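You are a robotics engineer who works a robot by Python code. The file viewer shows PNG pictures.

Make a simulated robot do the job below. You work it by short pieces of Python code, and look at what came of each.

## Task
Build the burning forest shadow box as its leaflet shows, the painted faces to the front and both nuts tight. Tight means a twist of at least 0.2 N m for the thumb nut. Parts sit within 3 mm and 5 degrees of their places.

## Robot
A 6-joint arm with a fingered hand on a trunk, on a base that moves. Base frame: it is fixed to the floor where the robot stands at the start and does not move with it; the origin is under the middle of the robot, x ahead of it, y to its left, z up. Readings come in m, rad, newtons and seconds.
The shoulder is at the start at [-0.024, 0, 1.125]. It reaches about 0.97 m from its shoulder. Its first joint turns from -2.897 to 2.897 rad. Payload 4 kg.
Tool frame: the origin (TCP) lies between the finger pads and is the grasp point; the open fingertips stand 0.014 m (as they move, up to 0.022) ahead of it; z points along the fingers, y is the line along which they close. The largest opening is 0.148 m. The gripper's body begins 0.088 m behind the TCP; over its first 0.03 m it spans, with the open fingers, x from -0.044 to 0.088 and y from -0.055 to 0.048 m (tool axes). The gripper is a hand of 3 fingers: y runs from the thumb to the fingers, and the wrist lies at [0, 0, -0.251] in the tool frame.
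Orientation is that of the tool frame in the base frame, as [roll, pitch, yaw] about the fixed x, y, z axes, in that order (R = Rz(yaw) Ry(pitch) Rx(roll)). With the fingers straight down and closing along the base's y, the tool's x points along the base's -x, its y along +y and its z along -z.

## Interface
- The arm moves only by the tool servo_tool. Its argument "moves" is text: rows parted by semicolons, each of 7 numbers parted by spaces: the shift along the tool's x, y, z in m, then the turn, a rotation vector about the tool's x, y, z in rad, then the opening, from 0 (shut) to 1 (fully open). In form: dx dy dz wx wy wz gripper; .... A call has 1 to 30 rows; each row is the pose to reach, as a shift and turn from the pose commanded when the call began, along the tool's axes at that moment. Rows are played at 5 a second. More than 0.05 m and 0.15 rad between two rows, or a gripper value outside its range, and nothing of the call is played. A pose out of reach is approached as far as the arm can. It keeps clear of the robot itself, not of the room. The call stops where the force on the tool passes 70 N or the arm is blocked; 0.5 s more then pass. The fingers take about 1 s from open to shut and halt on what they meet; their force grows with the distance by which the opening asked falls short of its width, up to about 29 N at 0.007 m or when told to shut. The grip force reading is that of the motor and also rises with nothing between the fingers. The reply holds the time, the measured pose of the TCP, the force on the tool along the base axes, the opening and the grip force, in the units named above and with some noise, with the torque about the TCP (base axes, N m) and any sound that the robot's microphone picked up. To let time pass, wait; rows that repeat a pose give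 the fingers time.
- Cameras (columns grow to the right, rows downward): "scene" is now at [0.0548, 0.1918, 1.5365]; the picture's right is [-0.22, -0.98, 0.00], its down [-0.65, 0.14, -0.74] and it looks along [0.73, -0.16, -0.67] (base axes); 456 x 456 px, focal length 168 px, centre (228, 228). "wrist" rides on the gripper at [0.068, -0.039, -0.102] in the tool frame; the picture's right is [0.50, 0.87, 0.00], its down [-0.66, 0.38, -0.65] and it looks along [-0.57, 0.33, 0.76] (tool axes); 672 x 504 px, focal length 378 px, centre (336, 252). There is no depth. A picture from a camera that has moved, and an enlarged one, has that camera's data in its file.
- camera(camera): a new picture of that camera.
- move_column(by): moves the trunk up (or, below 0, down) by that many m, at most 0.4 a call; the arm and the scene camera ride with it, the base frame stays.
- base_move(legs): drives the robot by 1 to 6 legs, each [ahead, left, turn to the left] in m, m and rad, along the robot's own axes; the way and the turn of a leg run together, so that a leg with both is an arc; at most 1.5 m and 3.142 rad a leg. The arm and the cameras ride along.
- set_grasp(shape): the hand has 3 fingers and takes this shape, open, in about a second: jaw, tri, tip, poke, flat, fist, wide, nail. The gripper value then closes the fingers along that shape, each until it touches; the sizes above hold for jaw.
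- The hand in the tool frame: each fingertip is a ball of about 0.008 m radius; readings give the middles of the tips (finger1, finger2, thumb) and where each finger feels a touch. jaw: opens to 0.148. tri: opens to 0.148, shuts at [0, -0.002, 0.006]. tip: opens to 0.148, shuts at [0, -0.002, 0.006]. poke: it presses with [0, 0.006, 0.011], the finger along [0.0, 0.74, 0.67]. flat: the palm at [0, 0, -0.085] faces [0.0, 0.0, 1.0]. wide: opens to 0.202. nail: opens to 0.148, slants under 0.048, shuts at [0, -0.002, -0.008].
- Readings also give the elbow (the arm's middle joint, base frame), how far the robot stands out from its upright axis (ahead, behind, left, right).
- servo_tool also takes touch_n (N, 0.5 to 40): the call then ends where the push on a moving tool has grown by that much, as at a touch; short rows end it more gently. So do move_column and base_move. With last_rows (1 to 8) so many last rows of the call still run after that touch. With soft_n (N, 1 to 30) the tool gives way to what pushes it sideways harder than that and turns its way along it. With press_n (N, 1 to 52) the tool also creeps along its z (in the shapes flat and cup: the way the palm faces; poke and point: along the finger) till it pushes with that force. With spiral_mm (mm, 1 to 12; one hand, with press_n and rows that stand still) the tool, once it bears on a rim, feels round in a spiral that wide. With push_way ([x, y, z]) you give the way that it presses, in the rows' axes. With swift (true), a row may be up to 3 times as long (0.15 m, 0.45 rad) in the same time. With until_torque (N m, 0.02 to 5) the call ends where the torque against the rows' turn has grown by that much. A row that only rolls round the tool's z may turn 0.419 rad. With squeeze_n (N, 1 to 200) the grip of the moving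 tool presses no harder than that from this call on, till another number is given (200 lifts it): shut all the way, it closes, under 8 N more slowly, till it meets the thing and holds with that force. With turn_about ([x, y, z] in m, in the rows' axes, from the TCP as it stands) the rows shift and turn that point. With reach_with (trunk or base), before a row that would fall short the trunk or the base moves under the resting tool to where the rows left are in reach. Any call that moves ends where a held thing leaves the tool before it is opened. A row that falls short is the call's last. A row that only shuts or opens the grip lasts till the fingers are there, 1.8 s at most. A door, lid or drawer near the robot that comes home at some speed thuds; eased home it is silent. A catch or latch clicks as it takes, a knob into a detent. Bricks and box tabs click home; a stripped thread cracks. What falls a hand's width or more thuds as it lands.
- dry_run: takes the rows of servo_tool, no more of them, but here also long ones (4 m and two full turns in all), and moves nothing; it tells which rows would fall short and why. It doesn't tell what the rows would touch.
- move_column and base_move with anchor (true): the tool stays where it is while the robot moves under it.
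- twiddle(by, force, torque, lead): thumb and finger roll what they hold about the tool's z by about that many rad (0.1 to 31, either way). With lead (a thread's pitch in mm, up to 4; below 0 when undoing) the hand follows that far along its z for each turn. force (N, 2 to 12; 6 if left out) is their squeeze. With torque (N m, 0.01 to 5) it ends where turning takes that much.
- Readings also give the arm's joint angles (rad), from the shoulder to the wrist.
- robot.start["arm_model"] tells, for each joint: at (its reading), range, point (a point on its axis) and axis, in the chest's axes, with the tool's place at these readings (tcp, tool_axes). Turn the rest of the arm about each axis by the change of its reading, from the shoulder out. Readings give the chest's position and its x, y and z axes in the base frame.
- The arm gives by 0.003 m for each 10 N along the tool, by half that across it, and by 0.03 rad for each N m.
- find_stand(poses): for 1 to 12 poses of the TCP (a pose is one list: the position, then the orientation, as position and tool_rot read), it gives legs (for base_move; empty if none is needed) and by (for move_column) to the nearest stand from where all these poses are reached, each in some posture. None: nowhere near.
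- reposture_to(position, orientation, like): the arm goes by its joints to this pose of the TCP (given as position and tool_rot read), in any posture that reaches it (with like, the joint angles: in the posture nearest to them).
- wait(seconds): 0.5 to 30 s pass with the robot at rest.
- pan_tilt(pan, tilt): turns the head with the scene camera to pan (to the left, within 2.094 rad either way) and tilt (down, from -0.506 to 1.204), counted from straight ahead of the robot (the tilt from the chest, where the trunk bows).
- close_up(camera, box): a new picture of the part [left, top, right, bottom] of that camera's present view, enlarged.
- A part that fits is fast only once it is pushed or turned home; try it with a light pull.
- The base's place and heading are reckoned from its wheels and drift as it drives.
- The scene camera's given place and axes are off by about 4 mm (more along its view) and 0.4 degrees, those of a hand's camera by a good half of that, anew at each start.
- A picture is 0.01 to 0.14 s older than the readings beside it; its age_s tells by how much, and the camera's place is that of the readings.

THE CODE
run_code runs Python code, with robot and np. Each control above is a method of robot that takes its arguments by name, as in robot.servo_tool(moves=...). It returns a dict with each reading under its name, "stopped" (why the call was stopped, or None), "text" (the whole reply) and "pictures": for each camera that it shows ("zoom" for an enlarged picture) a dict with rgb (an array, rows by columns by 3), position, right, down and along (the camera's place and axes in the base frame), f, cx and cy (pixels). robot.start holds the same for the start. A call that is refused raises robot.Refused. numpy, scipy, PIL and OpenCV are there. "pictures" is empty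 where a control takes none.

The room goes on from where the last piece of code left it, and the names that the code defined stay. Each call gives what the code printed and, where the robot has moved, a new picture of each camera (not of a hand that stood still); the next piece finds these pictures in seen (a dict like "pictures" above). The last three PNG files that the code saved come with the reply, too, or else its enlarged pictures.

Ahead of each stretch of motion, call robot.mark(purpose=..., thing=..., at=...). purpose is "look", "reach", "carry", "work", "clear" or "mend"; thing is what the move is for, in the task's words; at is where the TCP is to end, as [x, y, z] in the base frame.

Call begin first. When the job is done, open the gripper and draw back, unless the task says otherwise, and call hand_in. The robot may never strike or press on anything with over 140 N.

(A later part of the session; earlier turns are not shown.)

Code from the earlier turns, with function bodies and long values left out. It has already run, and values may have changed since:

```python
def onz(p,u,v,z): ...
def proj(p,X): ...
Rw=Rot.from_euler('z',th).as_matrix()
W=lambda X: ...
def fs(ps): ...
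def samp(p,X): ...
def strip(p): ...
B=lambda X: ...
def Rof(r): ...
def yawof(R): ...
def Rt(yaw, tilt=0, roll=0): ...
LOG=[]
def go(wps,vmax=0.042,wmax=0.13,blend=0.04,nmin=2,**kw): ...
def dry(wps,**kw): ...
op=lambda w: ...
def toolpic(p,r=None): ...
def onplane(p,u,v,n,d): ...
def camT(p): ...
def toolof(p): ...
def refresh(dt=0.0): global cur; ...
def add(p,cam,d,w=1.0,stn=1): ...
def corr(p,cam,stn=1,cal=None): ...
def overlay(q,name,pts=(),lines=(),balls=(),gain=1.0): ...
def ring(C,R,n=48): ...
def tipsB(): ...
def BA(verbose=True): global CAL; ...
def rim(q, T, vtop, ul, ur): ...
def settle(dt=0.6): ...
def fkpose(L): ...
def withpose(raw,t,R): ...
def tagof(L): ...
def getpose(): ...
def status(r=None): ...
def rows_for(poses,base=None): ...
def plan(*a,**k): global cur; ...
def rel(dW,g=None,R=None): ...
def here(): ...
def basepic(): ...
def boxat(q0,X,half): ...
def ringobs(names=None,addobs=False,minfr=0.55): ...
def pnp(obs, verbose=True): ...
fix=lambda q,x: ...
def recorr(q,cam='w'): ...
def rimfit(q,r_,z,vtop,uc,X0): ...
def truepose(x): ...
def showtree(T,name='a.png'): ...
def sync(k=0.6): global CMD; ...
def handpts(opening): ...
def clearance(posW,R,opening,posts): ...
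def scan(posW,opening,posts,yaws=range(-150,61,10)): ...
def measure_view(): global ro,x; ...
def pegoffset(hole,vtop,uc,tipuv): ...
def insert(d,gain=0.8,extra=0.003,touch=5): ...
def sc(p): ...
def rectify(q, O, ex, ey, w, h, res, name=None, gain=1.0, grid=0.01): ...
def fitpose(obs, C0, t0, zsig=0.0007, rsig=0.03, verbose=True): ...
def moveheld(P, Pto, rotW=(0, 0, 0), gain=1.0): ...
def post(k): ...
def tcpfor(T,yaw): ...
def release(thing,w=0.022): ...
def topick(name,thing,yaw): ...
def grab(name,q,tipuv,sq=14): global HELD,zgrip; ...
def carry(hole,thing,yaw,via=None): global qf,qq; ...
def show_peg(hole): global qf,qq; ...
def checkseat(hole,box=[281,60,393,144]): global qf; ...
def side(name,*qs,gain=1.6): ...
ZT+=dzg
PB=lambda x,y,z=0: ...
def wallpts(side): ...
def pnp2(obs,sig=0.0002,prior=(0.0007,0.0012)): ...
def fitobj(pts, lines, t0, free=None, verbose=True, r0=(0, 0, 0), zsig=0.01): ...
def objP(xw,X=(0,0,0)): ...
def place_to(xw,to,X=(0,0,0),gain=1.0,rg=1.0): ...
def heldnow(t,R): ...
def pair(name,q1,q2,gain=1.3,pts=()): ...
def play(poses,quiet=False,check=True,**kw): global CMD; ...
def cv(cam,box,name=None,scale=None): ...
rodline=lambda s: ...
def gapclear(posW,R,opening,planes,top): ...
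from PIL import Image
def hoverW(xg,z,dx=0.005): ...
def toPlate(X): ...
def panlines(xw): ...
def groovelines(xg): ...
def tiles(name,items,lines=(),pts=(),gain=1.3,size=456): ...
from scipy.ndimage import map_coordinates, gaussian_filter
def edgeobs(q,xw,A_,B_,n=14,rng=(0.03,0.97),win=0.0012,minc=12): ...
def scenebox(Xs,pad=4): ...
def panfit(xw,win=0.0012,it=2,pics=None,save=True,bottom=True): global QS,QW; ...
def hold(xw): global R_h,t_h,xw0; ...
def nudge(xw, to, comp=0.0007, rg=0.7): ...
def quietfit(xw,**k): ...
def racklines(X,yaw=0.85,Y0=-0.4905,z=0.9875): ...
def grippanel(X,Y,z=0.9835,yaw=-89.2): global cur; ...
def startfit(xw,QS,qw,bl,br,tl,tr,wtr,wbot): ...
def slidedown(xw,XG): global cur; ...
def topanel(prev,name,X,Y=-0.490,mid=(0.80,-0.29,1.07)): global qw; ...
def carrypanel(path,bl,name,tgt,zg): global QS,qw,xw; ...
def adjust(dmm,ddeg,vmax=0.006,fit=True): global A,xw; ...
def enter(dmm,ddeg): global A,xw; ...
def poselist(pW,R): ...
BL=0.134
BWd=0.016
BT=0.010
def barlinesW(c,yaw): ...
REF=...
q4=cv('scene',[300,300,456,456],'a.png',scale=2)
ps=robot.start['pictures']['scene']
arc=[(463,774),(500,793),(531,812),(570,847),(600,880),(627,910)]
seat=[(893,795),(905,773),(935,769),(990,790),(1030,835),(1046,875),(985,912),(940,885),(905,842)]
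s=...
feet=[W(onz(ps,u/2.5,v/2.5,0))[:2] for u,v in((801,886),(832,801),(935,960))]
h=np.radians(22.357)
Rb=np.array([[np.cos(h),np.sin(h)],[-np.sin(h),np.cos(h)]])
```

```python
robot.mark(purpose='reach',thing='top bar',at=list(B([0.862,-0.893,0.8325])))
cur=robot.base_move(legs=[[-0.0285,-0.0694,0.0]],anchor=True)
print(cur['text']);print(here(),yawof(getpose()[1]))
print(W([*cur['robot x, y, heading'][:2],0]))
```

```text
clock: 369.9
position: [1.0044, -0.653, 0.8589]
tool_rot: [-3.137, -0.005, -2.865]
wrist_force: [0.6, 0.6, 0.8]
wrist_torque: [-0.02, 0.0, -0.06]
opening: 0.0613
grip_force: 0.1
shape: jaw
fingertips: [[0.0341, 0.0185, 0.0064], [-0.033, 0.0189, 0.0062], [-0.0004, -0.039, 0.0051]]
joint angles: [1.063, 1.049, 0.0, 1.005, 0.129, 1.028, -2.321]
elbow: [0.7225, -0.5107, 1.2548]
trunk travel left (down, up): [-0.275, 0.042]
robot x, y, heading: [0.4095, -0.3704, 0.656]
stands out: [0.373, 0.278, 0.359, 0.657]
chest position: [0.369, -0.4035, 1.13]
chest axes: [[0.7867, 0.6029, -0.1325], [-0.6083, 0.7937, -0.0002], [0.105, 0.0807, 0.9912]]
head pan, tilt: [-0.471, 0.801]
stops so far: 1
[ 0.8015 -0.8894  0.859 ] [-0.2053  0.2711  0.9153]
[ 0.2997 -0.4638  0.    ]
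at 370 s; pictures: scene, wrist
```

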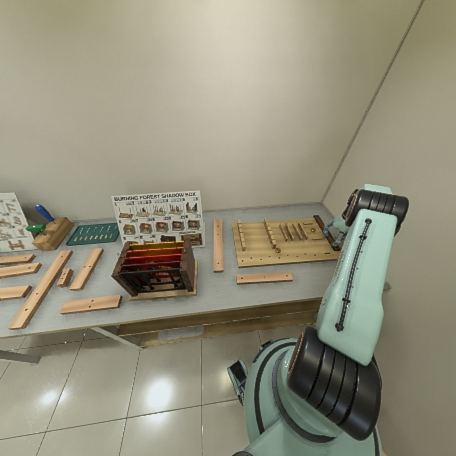

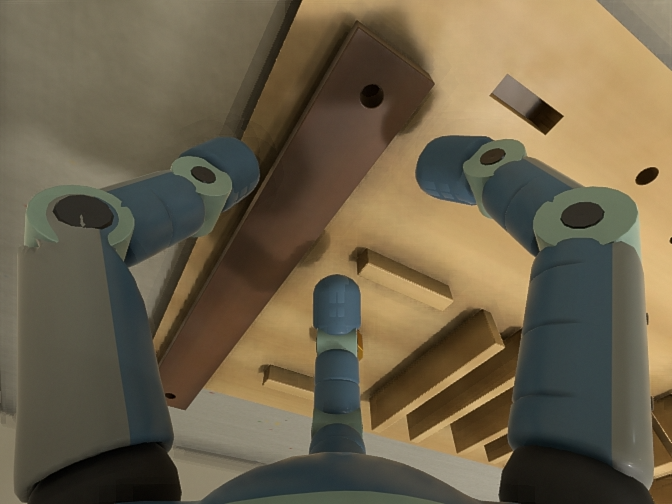

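```python
import cv2
def ortho(q,c,z,half,res=0.00025):
    g=np.arange(-half,half+1e-9,res);X,Y=np.meshgrid(c[0]+g,c[1]+g,indexing='ij')
    P=np.stack([X,Y,np.full_like(X,z)],-1)@Rw.T;uv=proj(q,P)
    H_,W_=q['rgb'].shape[:2]
    if uv.min()<1 or uv[...,0].max()>W_-1 or uv[...,1].max()>H_-1: return None
    return np.stack([map_coordinates(q['rgb'][...,k].astype(np.float32),[uv[...,1]-.5,uv[...,0]-.5],order=1) for k in range(3)],-1)
feat=[(W(onz(REF[2],u,v,ZT)),'hole') for u,v in((102,270),(212,261),(321,252),(428,244))]+[(W(onz(REF[3],u,v,ZT)),'hole') for u,v in((323,295),(396,285))]
feat+=[(W(PB(0,s*0.12,0.2008)),'rod') for s in(1,-1)]+[(W(PB(0,s*0.12,0.174)),'bore') for s in(1,-1)]+[(W(PB(-0.048,y,0.158)),'trunk') for y in(0.05,-0.052)]
feat+=[(W(PB(-0.075,-0.118,0.174)),'wallc'),(W(PB(-0.075,0.128,0.174)),'wallc')]
q0=cv('scene',[0,0,456,456],scale=1);res=[];vis=[]
for c,nm in feat:
    T=None
    for r_ in REF:
        T=ortho(r_,c,c[2],0.005 if nm in('rod','trunk') else 0.008)
        if T is not None: break
    if T is None: print('skip',nm);continue
    u,v=proj(q0,B(c));qn=cv('scene',[int(u)-25,int(v)-25,int(u)+25,int(v)+25],scale=1)
    half=(T.shape[0]-1)/2*0.00025;S=ortho(qn,c,c[2],half+0.007)
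    m=cv2.matchTemplate(S,T,cv2.TM_CCOEFF_NORMED);i,j=np.unravel_index(m.argmax(),m.shape)
    d=(np.array([i,j])-(np.array(m.shape)-1)/2)*0.00025
    print(nm,c.round(3),(d*1000).round(2),m.max().round(2));res.append((c,d,m.max(),qn))
```

```text
hole [ 0.728 -0.398  0.818] [0. 0.] 0.99
hole [ 0.73  -0.491  0.818] [0. 0.] 0.99
hole [ 0.731 -0.586  0.818] [0.   0.25] 0.99
hole [ 0.732 -0.679  0.818] [0.   0.25] 0.99
hole [ 0.733 -0.773  0.818] [0.   0.25] 0.99
hole [ 0.738 -0.841  0.818] [0. 5.] 0.99
rod [0.662 0.084 1.026] [-0.25  0.  ] 0.84
rod [ 0.664 -0.156  1.026] [-0.25  0.  ] 0.94
bore [0.662 0.084 0.999] [-0.25  0.5 ] 0.91
bore [ 0.664 -0.156  0.999] [-0.5  0.5] 0.93
trunk [0.615 0.013 0.983] [-0.25  0.25] 0.96
trunk [ 0.616 -0.089  0.983] [0. 0.] 0.94
wallc [ 0.589 -0.155  0.999] [-0.25  0.25] 0.99
skip wallc
at 370 s; pictures: 807_zoom.png, 808_zoom.png, 809_zoom.png
```

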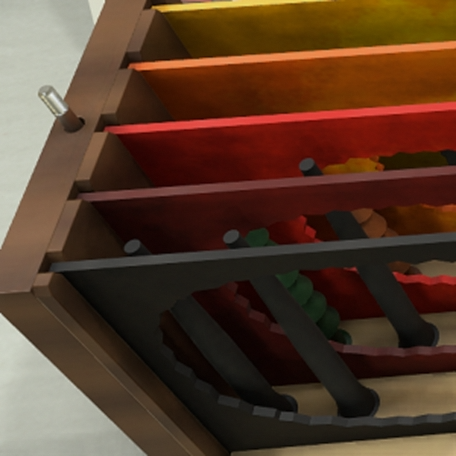

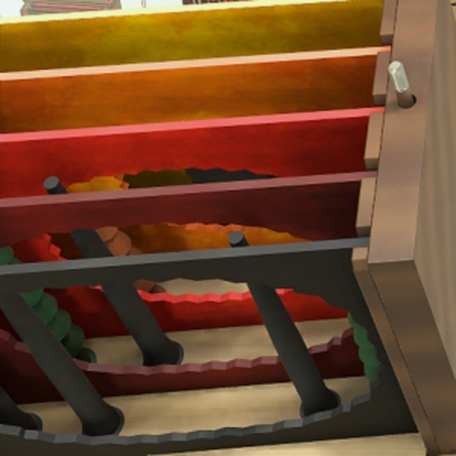

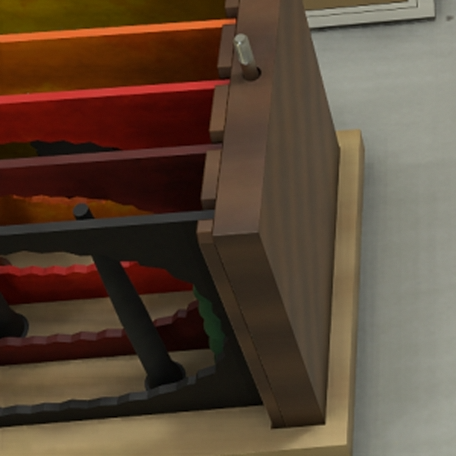

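```python
CMD=getpose()
qw=cv('wrist',[0,0,672,504],scale=2)
qa=cv('wrist',[320,10,460,115],scale=1);qb=cv('wrist',[140,365,220,425],scale=1)
overlay(qa,'a.png',gain=1.5);overlay(qb,'b.png',gain=1.5)
print(W(onz(qw,743,192,ZT+BT)),W(onz(qw,340,791,ZT+BT)))
overlay(qw,'c.png',lines=barlinesW((0.885,-0.9005,ZT),-1.2),gain=1.3)
for X in(0.857,0.862):
    dry([((X,-0.8925,0.855),Rt(-1.2),op(0.062)),((X,-0.8925,0.832),Rt(-1.2),op(0.062)),((X,-0.8925,0.88),Rt(-1.2),0)])
```

```text
[ 0.7641 -0.8981  0.8284] [ 1.0032 -0.9033  0.8284]
5 rows: every row is in reach
fingertips at the last pose, as now bent (base frame): [[1.021, -0.631, 0.874], [1.086, -0.615, 0.874], [1.068, -0.679, 0.874]]
5 rows: every row is in reach
fingertips at the last pose, as now bent (base frame): [[1.026, -0.63, 0.874], [1.091, -0.614, 0.874], [1.073, -0.678, 0.874]]
at 370 s; pictures: scene, wrist, a.png, b.png, c.png
```

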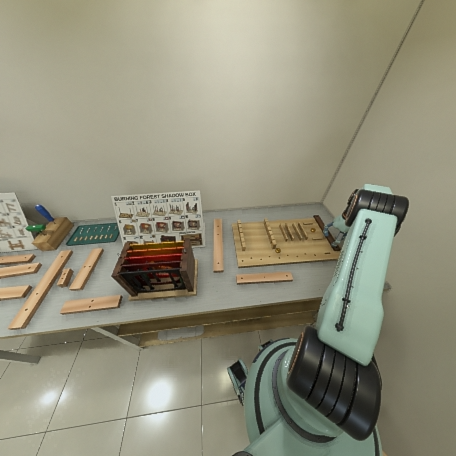

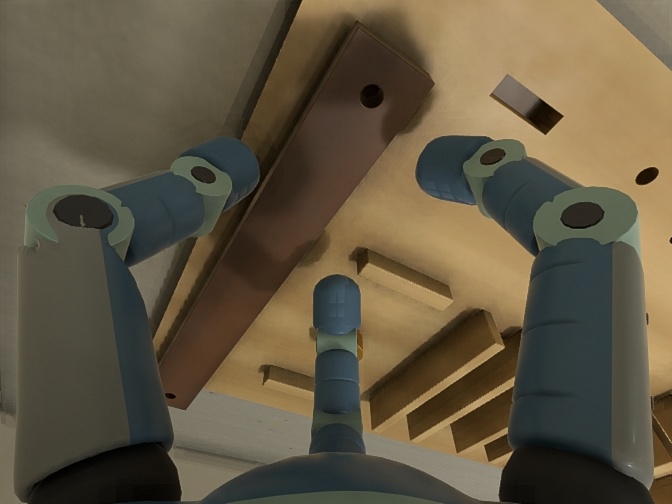

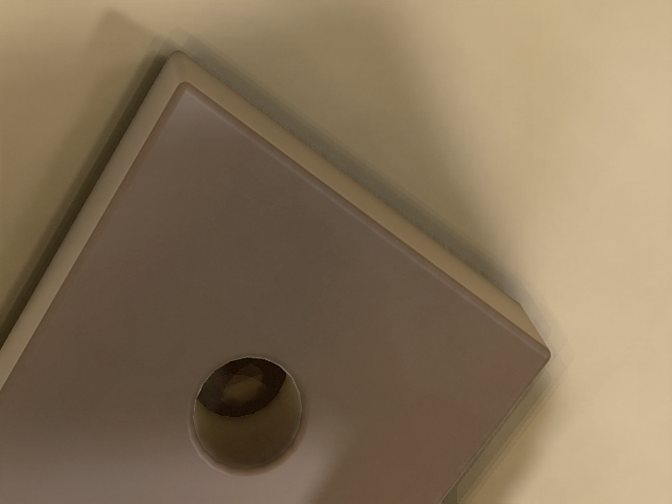

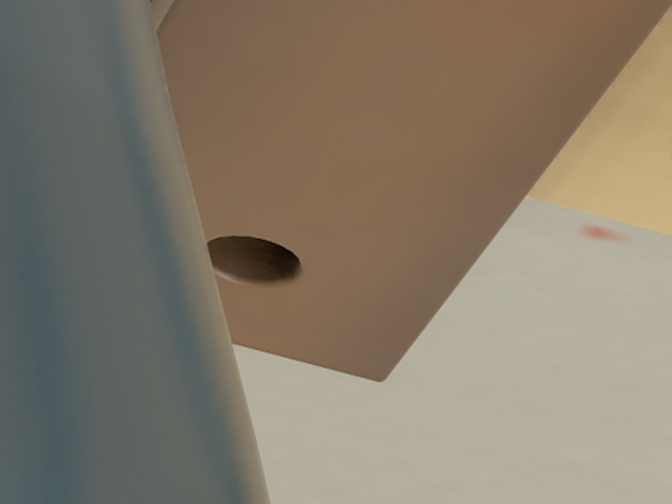

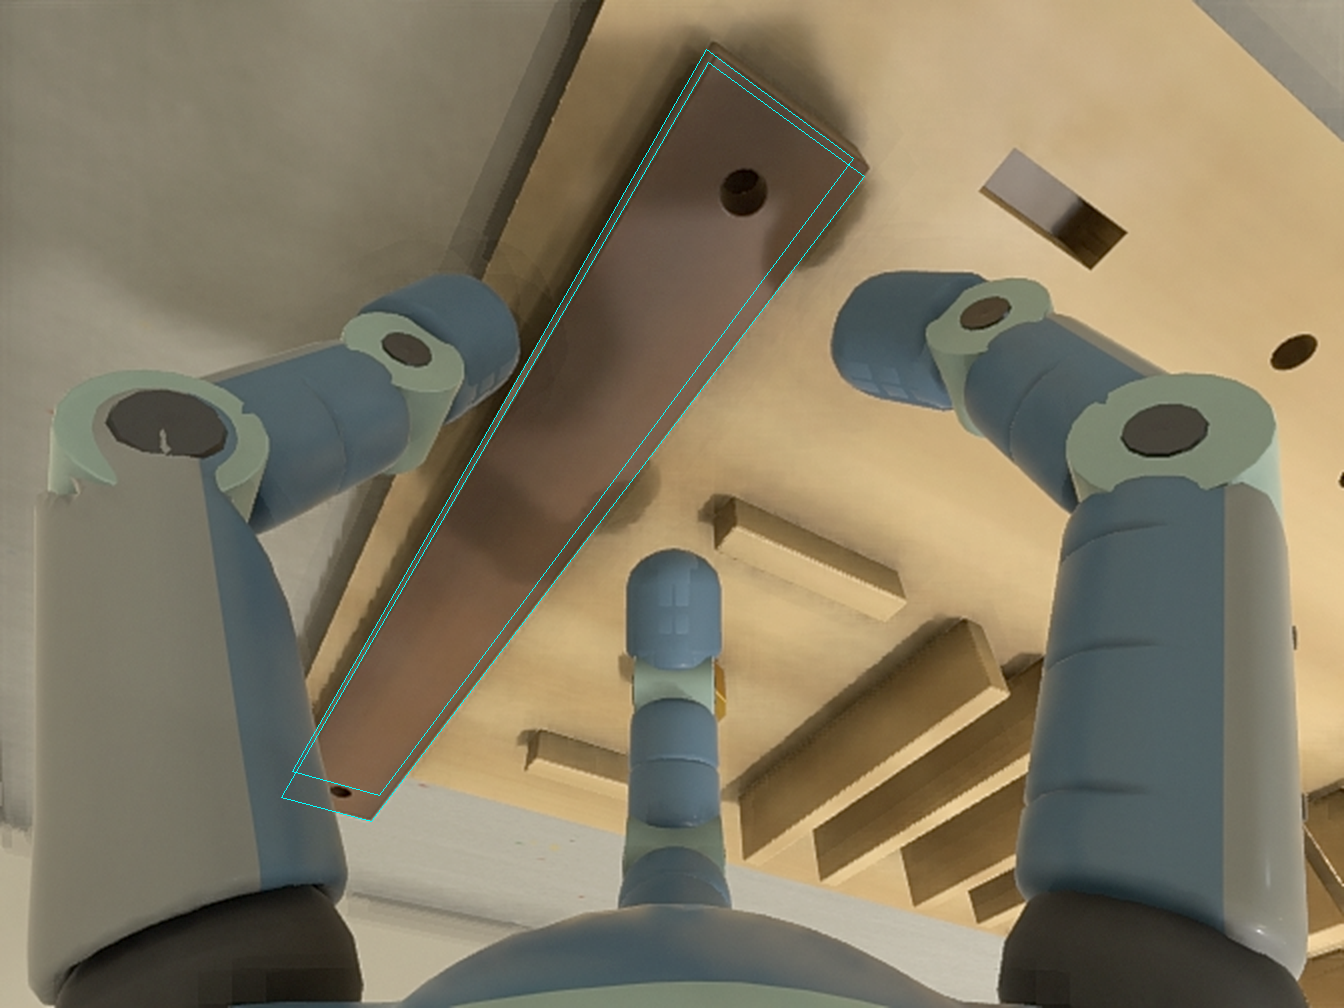

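```python
go([((0.86,-0.8925,0.857),Rt(-1.25),None),((0.86,-0.8925,0.845),Rt(-1.25),None)],vmax=0.025,blend=0.01)
sync(0.6)
go([((0.86,-0.8925,0.841),Rt(-1.25),None),((0.86,-0.8925,0.828),Rt(-1.25),None)],vmax=0.003,blend=0.001,touch_n=3)
print(cur['text'])
qw=cv('wrist',[150,100,522,379],scale=1.8);overlay(qw,'c.png',gain=1.3)
```

```text
t 371.3 pos [ 0.8584 -0.8923  0.8463] rpy [-0.08  0.02 -1.33] F [-0.   0.3 -0.8] T [-0.01 -0.01  0.01] open 0.0613 grip 0.0 q7 -2.204 stop None
    err [-1.6  0.2  1.3] [-0.08  0.02 -0.08]
t 373.2 pos [ 0.8601 -0.8928  0.8343] rpy [-0.02 -0.09 -1.23] F [0.4 0.1 0.5] T [-0.   -0.04  0.  ] open 0.062 grip 0.0 q7 -2.204 stop stopped in row 7: the force on the tool changed by as much as was asked; the commanded pose now lies on the row's line, as far along as the tool got
    ['touch: [-, [-0.0346, 0.0205, 0.0146], -]', "stopped in row 7: the force on the tool changed by as much as was asked; the commanded pose now lies on the row's line, as far along as the tool got"]
    err [0. 0. 0.] [0. 0. 0.]
clock: 373.2
position: [1.0617, -0.6403, 0.8333]
tool_rot: [-3.141, 0.001, -2.903]
wrist_force: [0.4, 0.2, 0.5]
wrist_torque: [0.01, -0.04, 0.0]
opening: 0.062
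grip_force: 0.0
shape: jaw
fingertips: [[0.0341, 0.0185, 0.0064], [-0.0341, 0.02, 0.0059], [-0.0004, -0.039, 0.0051]]
touch: [-, [-0.0346, 0.0205, 0.0146], -]
joint angles: [1.014, 1.321, 0.0, 0.494, 0.119, 1.257, -2.204]
elbow: [0.7443, -0.5125, 1.1527]
joints allow a turn about the tool's z of: [5.061, -0.698]
trunk travel left (down, up): [-0.275, 0.042]
robot x, y, heading: [0.4095, -0.3706, 0.656]
stands out: [0.426, 0.278, 0.359, 0.682]
chest position: [0.3688, -0.404, 1.1299]
chest axes: [[0.7867, 0.6029, -0.1322], [-0.6083, 0.7937, -0.0001], [0.1049, 0.0805, 0.9912]]
head pan, tilt: [-0.471, 0.801]
stops so far: 1
stopped in row 7: the force on the tool changed by as much as was asked; the commanded pose now lies on the row's line, as far along as the tool got
at 373 s; pictures: scene, wrist, c.png
```

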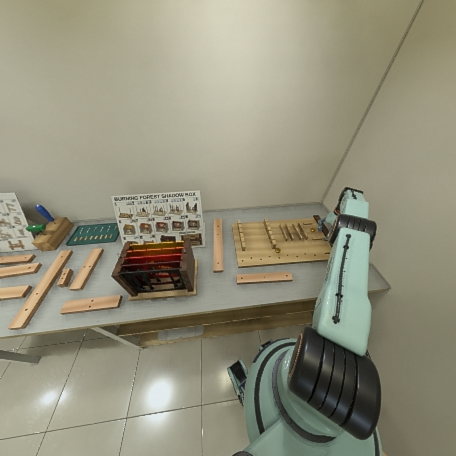

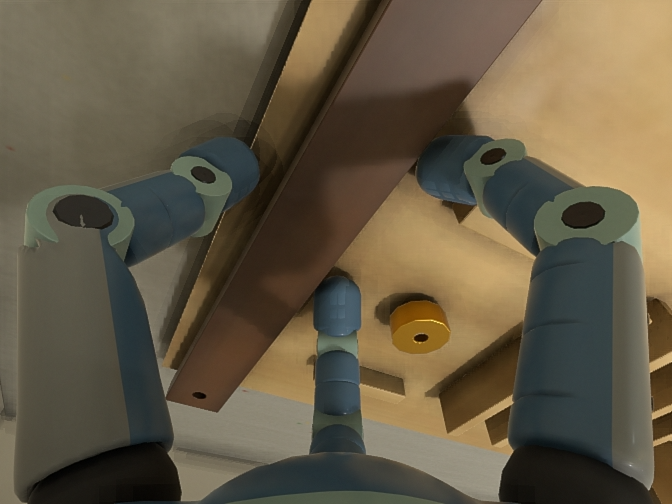

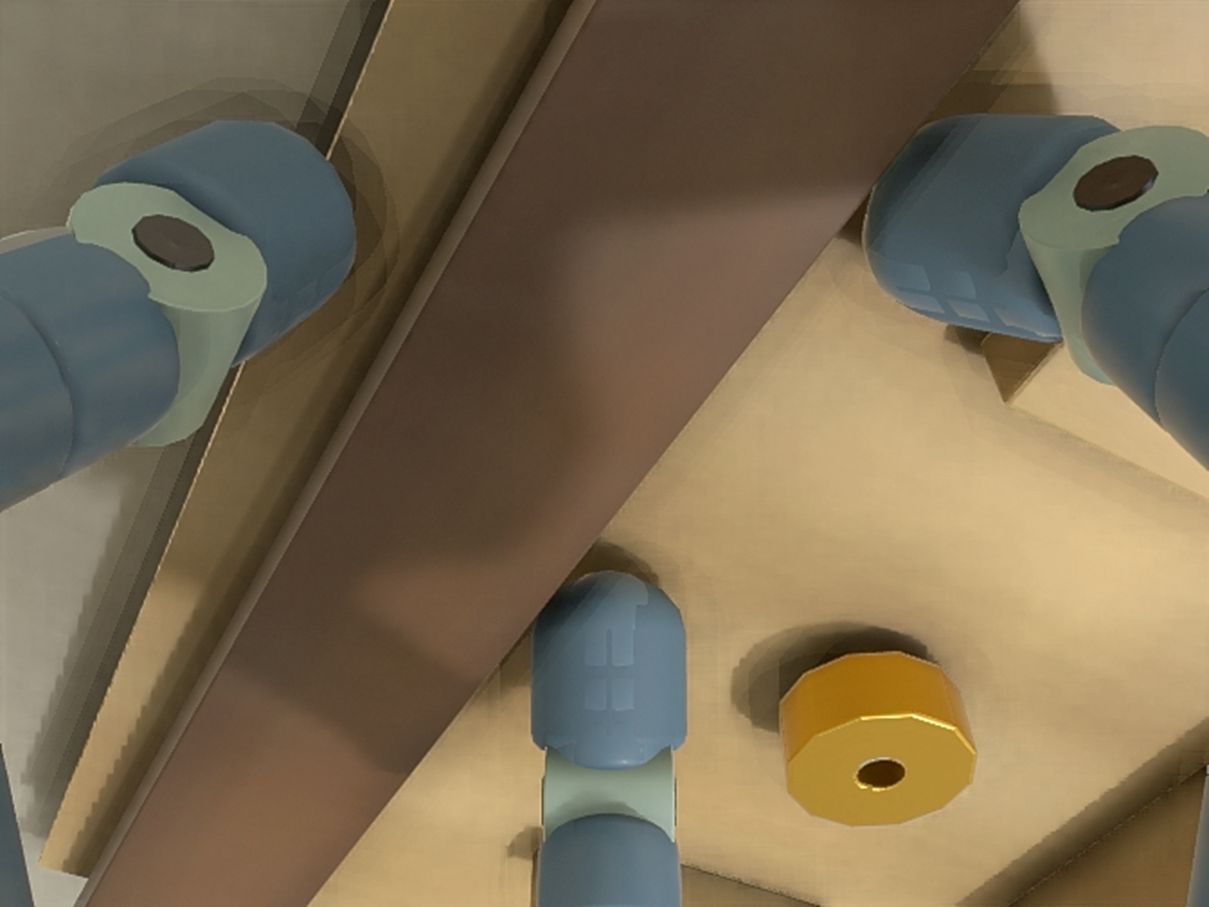

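```python
play([rel([0,0,0]),rel([0,0,0],0),rel([0,0,0],0)],press_n=3,squeeze_n=15)
if cur['grip_force']<11: cur=robot.wait(seconds=0.5)
print(cur['text'])
qw=cv('wrist',[150,100,522,379],scale=1.8);overlay(qw,'c.png',gain=1.3)
```

```text
t 374.9 pos [ 0.86   -0.8935  0.8336] rpy [-0.18 -0.11 -1.27] F [0.4 0.3 2.2] T [-0.06  0.05  0.01] open 0.038 grip 15.2 q7 -2.203 stop None
    ['mean force: [0.28, 0.34, 1.77]', 'touch: [[0.0127, 0.008, 0.0029], [-0.0112, 0.0078, 0.004], [0.0, -0.0242, 0.0065]]']
    err [0. 0. 0.] [0. 0. 0.]
clock: 374.9
position: [1.0619, -0.6406, 0.8328]
tool_rot: [-3.14, 0.002, -2.901]
wrist_force: [0.3, 0.4, 2.2]
mean force: [0.28, 0.34, 1.77]
wrist_torque: [-0.07, 0.03, 0.01]
opening: 0.038
grip_force: 15.2
shape: jaw
fingertips: [[0.0124, 0.0137, 0.0025], [-0.0112, 0.0138, 0.0019], [0.0007, -0.0294, 0.0059]]
touch: [[0.0127, 0.008, 0.0029], [-0.0112, 0.0078, 0.004], [0.0, -0.0242, 0.0065]]
joint angles: [1.014, 1.321, 0.0, 0.496, 0.117, 1.253, -2.203]
elbow: [0.7443, -0.5125, 1.1527]
joints allow a turn about the tool's z of: [5.061, -0.698]
trunk travel left (down, up): [-0.275, 0.042]
robot x, y, heading: [0.4095, -0.3706, 0.656]
stands out: [0.415, 0.278, 0.359, 0.677]
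chest position: [0.3688, -0.404, 1.1299]
chest axes: [[0.7868, 0.6029, -0.1322], [-0.6083, 0.7937, -0.0001], [0.1049, 0.0805, 0.9912]]
head pan, tilt: [-0.471, 0.801]
stops so far: 1
at 375 s; pictures: scene, wrist, c.png
```

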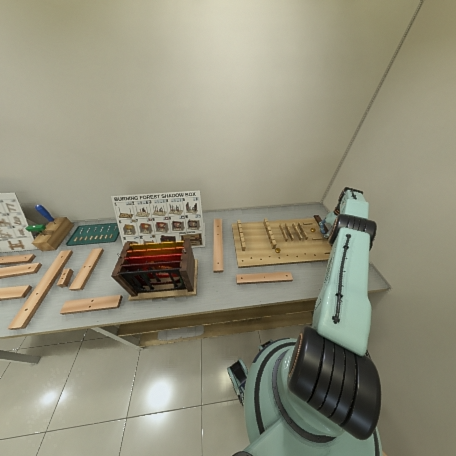

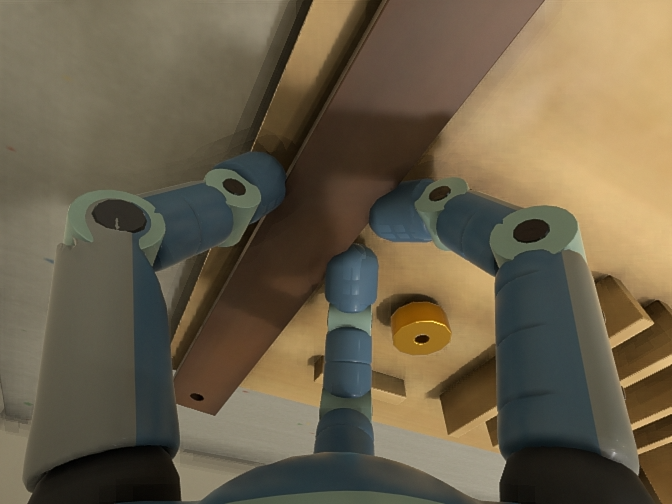

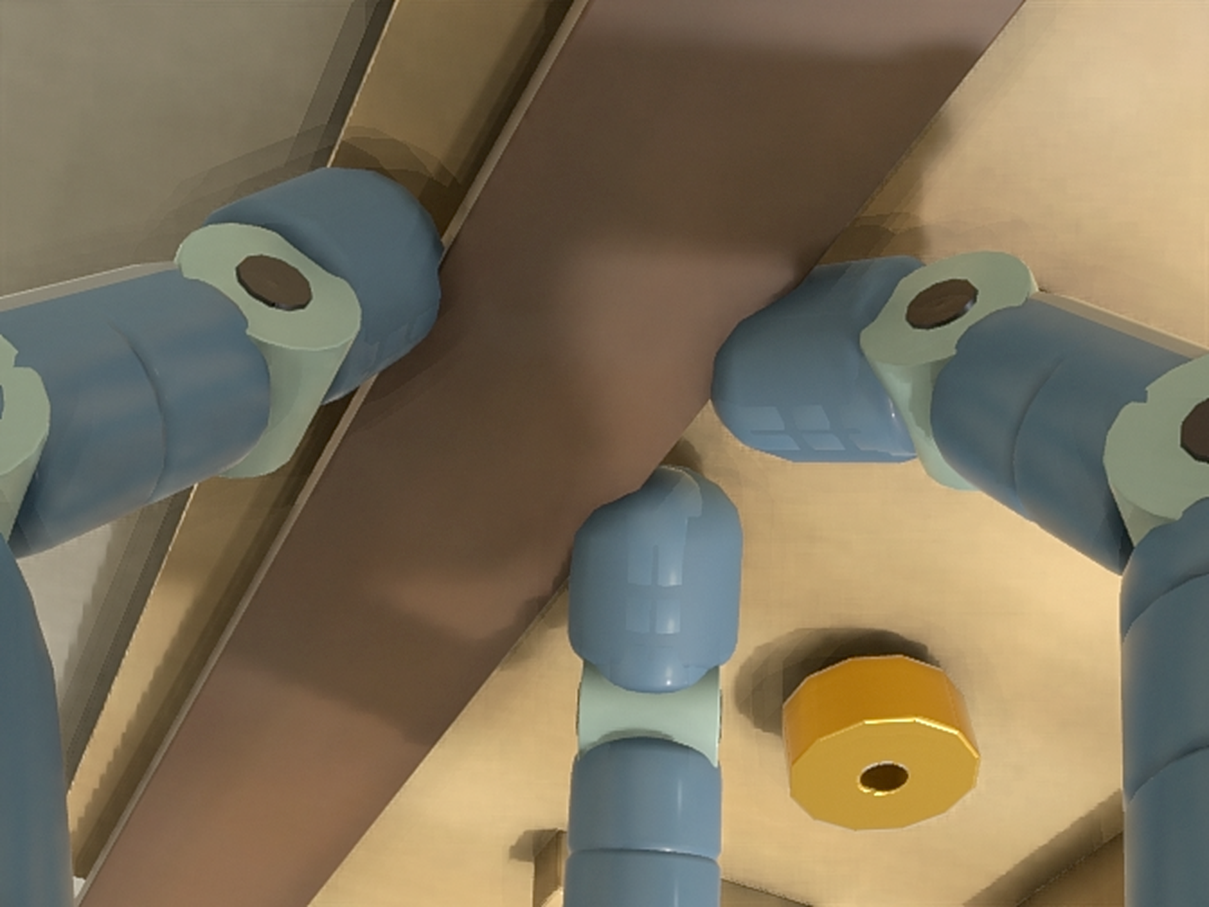

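```python
robot.mark(purpose='carry',thing='top bar',at=list(PB(0.008,0.024,0.19)))
go([(W(CMD[0])+[-0.001,0.001,0.024],CMD[1],0)],vmax=0.007)
print(cur['fingertips'],cur['touch'])
qw=cv('wrist',[0,0,672,504],scale=2);overlay(qw,'c.png',gain=1.3)
q3=cv('scene',[296,200,352,256],'b.png',scale=2.4)
```

```text
t 376.4 pos [ 0.8595 -0.8914  0.8571] rpy [-0.09 -0.03 -1.24] F [ 0.3  0.  -1.1] T [-0.    0.03  0.  ] open 0.0362 grip 14.7 q7 -2.204 stop None
    ['touch: [[0.0119, 0.0079, 0.0044], [-0.0099, 0.0077, 0.0039], [0.0009, -0.024, 0.0048]]']
    err [ 0.5  1.1 -0.5] [0.08 0.08 0.02]
[[0.0108, 0.0137, 0.001], [-0.0097, 0.0134, 0.002], [0.0007, -0.0294, 0.0059]] [[0.0119, 0.0079, 0.0044], [-0.0099, 0.0077, 0.0039], [0.0009, -0.024, 0.0048]]
at 376 s; pictures: scene, wrist, c.png, b.png
```

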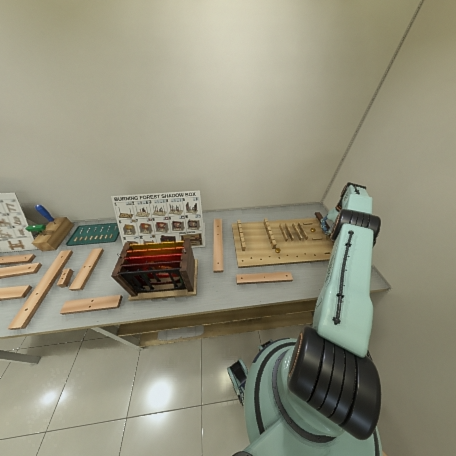

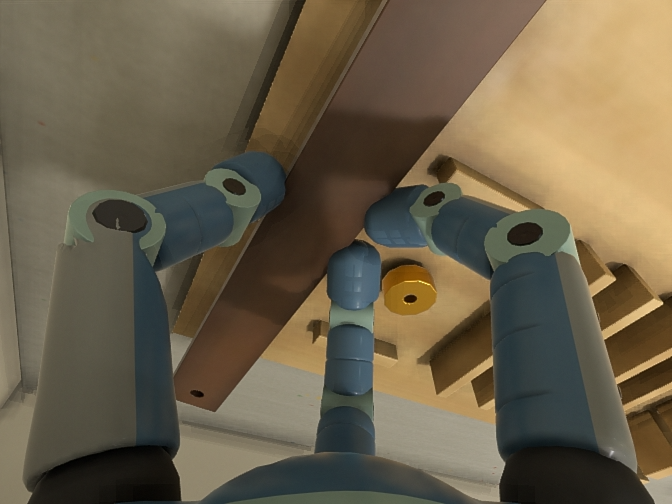

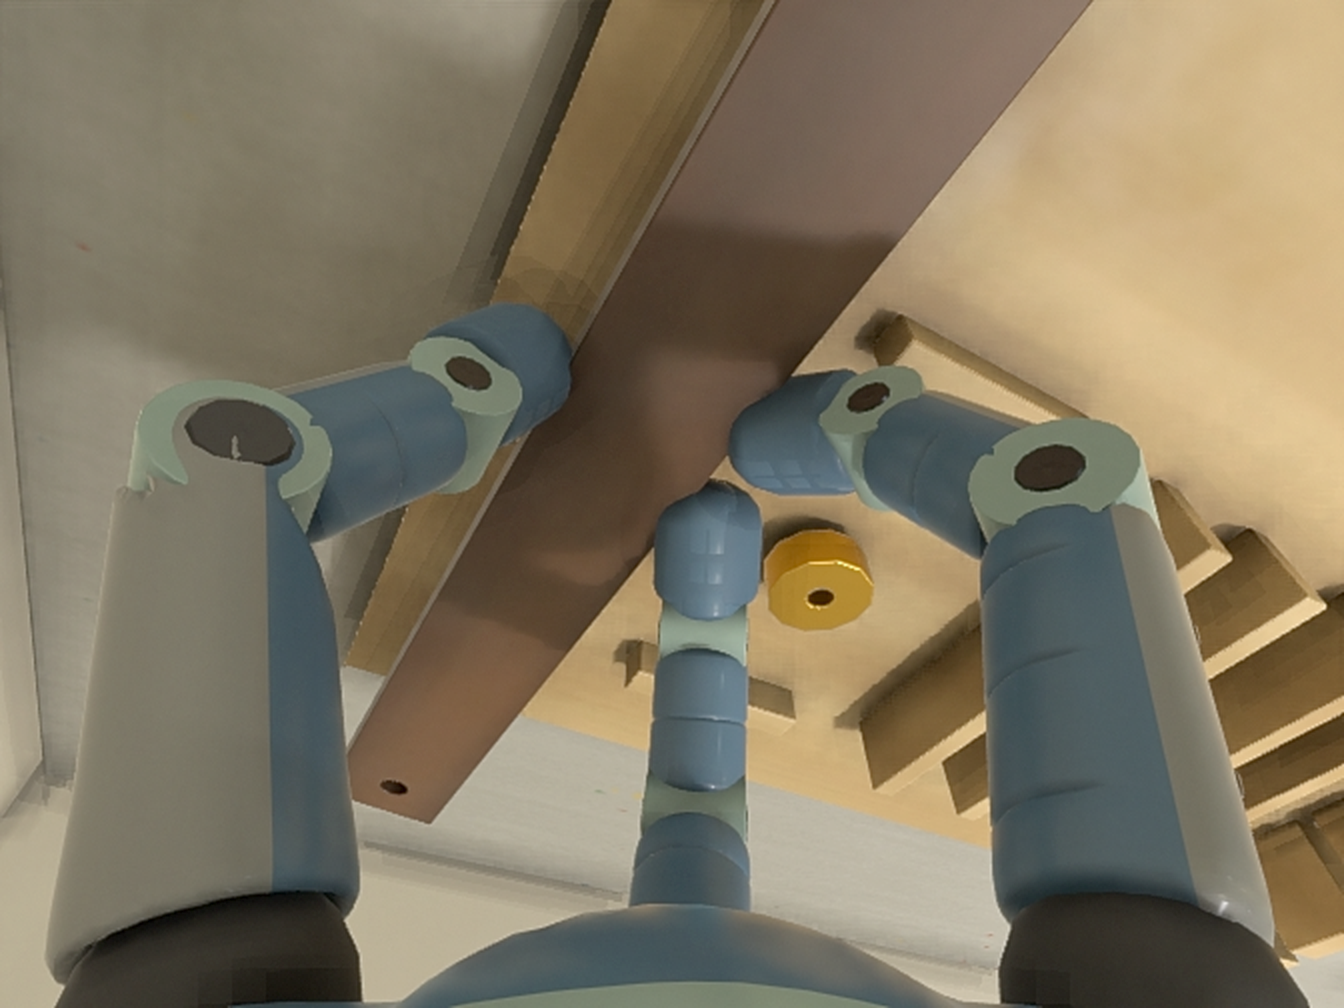

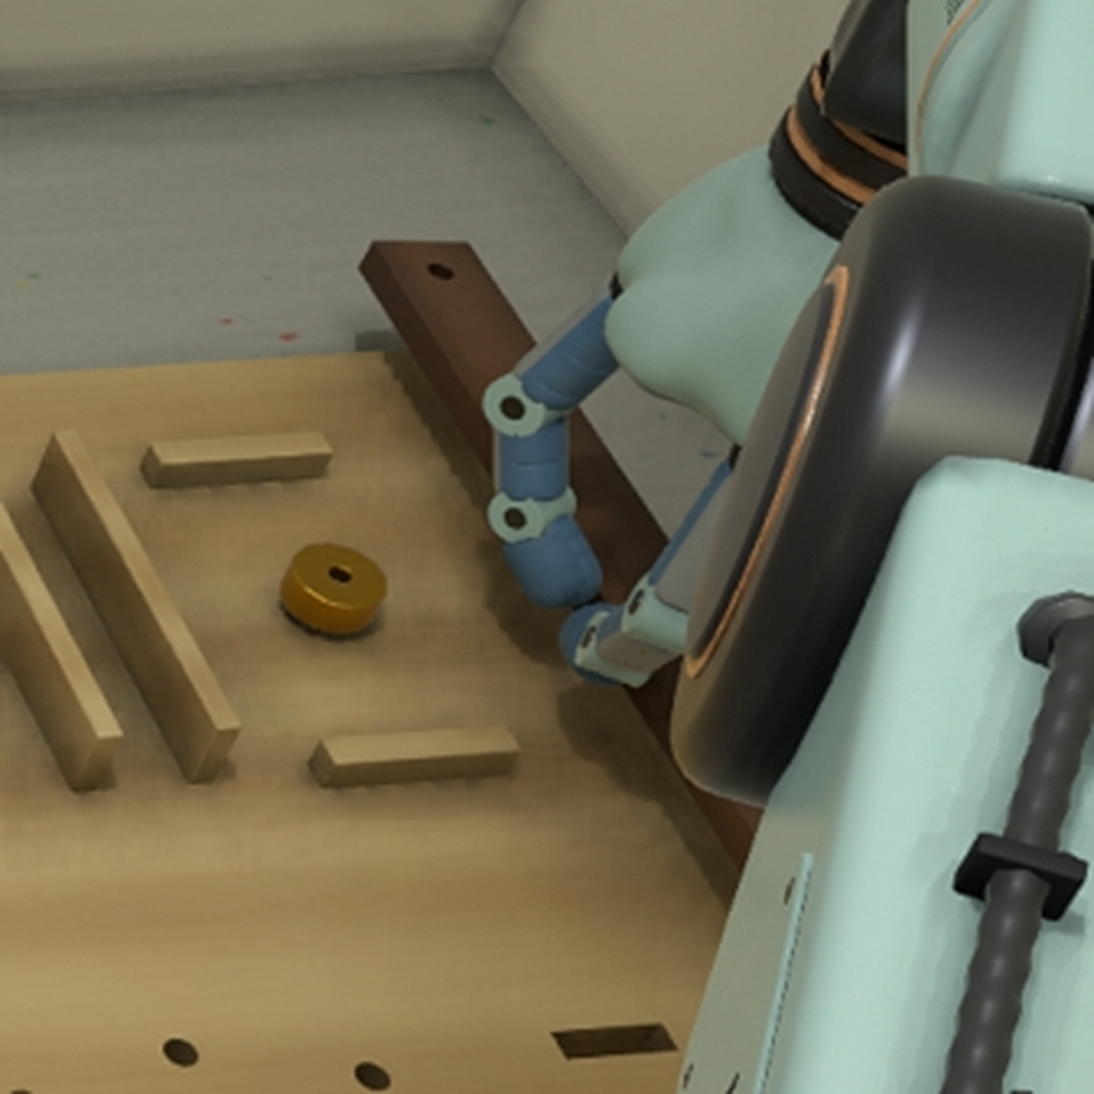

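```python
def barpics():
    return robot.close_up(camera='wrist',box=[160,365,240,425])['pictures']['zoom']['rgb'],robot.close_up(camera='wrist',box=[300,160,460,280])['pictures']['zoom']['rgb']
a0=barpics()
cur=robot.wait(seconds=2)
print(cur['fingertips'],cur['touch'],cur['opening'],cur['grip_force'],cur['mean force'])
a1=barpics()
for i in(0,1): print(cv2.phaseCorrelate(a0[i].mean(2),a1[i].mean(2)))
Image.fromarray(np.vstack([np.hstack(a0),np.hstack(a1)])).save('a.png')
```

```text
[[0.0108, 0.0137, 0.001], [-0.0097, 0.0134, 0.002], [0.0007, -0.0294, 0.0059]] [[0.0114, 0.0079, 0.0037], [-0.0101, 0.0082, 0.0039], [0.0002, -0.0241, 0.005]] 0.0362 15.0 [0.07, -0.15, -0.63]
((0.4946762926543897, -0.4733612940969465), 0.9796610880715056)
((0.6118556259020238, 0.18604355907089598), 0.7722783897561661)
at 378 s; pictures: scene, wrist, a.png
```

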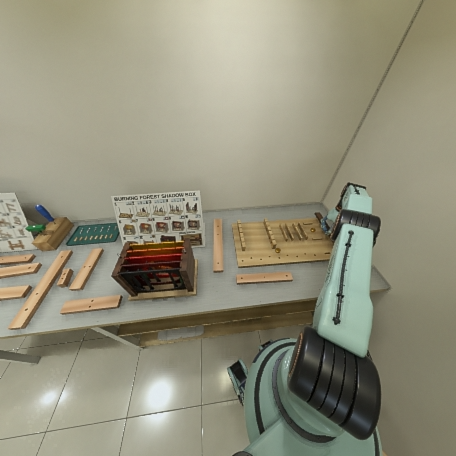

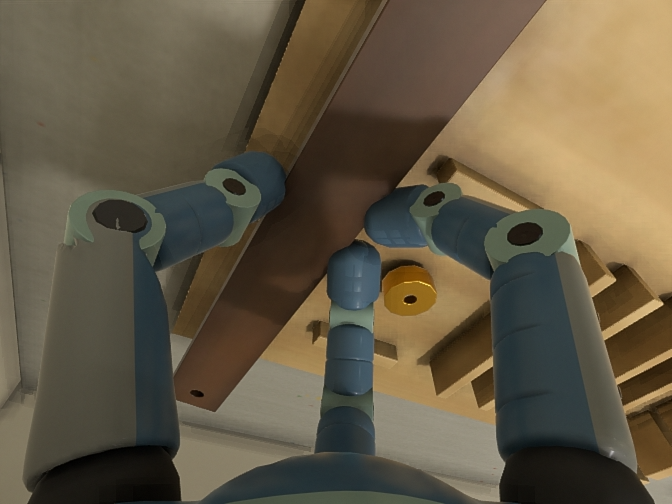

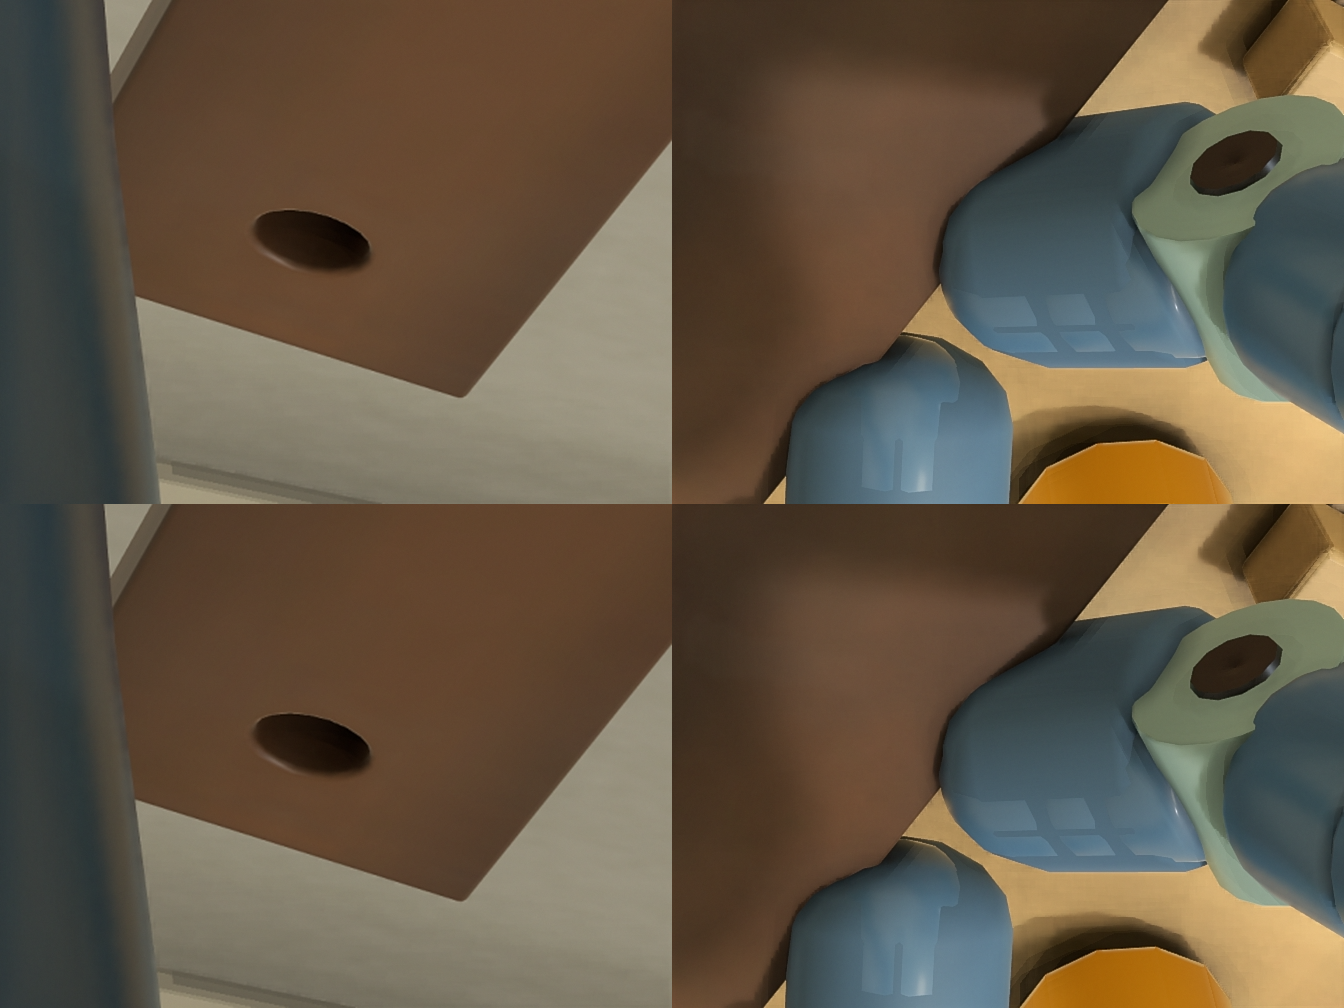

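```python
tb=W(PB(0.008,0.024,0));tb[2]=1.053
path=[((0.835,-0.86,0.93),Rt(-3),0),((0.76,-0.58,1.05),None,0),((0.70,-0.22,1.075),Rt(-89.5),0),((tb[0],tb[1],1.075),Rt(-89.5),0),(tb,Rt(-89.5),0)]
go(path,vmax=0.036,wmax=0.11,blend=[0.04,0.1,0.08,0.015])
print(cur['fingertips'],cur['touch'])
def barlines(xw):
    an=np.linspace(0,2*np.pi,24)
    return [[objP(xw,(a*BWd,b*BL,z)) for a,b in((1,1),(1,-1),(-1,-1),(-1,1),(1,1))] for z in(0,-BT)]+[[objP(xw,(0.0038*np.cos(a),s*0.12+0.0038*np.sin(a),0)) for a in an] for s in(1,-1)]
t,R=getpose();tp=toPlate(t);xw=np.r_[tp[0]-0.008,tp[1]-0.024,tp[2]-0.0045,0,0,0]
rodpts=[PB(0,s*0.12,0.2008) for s in(1,-1)]
QS=cv('scene',scenebox([objP(xw,(0,y,0)) for y in(BL,-BL)],pad=6),scale=2.6);overlay(QS,'a.png',lines=barlines(xw),pts=rodpts,gain=1.3)
qw=cv('wrist',[0,0,672,504],scale=2);overlay(qw,'c.png',lines=barlines(xw),pts=rodpts[1:],gain=1.3)
```

```text
t 384.9 pos [ 0.6705 -0.0115  1.0578] rpy [  0.08   0.21 -89.49] F [ 0.  -0.2 -0.9] T [ 0.04 -0.04 -0.03] open 0.0357 grip 14.8 q7 0.901 stop None
    ['touch: [[0.0107, 0.0076, 0.0049], [-0.0102, 0.0078, 0.0044], [0.0003, -0.0241, 0.0059]]']
    err [-0.7  0.7  4.8] [0.08 0.21 0.01]
[[0.01, 0.0135, 0.0009], [-0.0097, 0.0134, 0.002], [0.0007, -0.0294, 0.0059]] [[0.0107, 0.0076, 0.0049], [-0.0102, 0.0078, 0.0044], [0.0003, -0.0241, 0.0059]]
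at 385 s; pictures: scene, wrist, a.png, c.png
```

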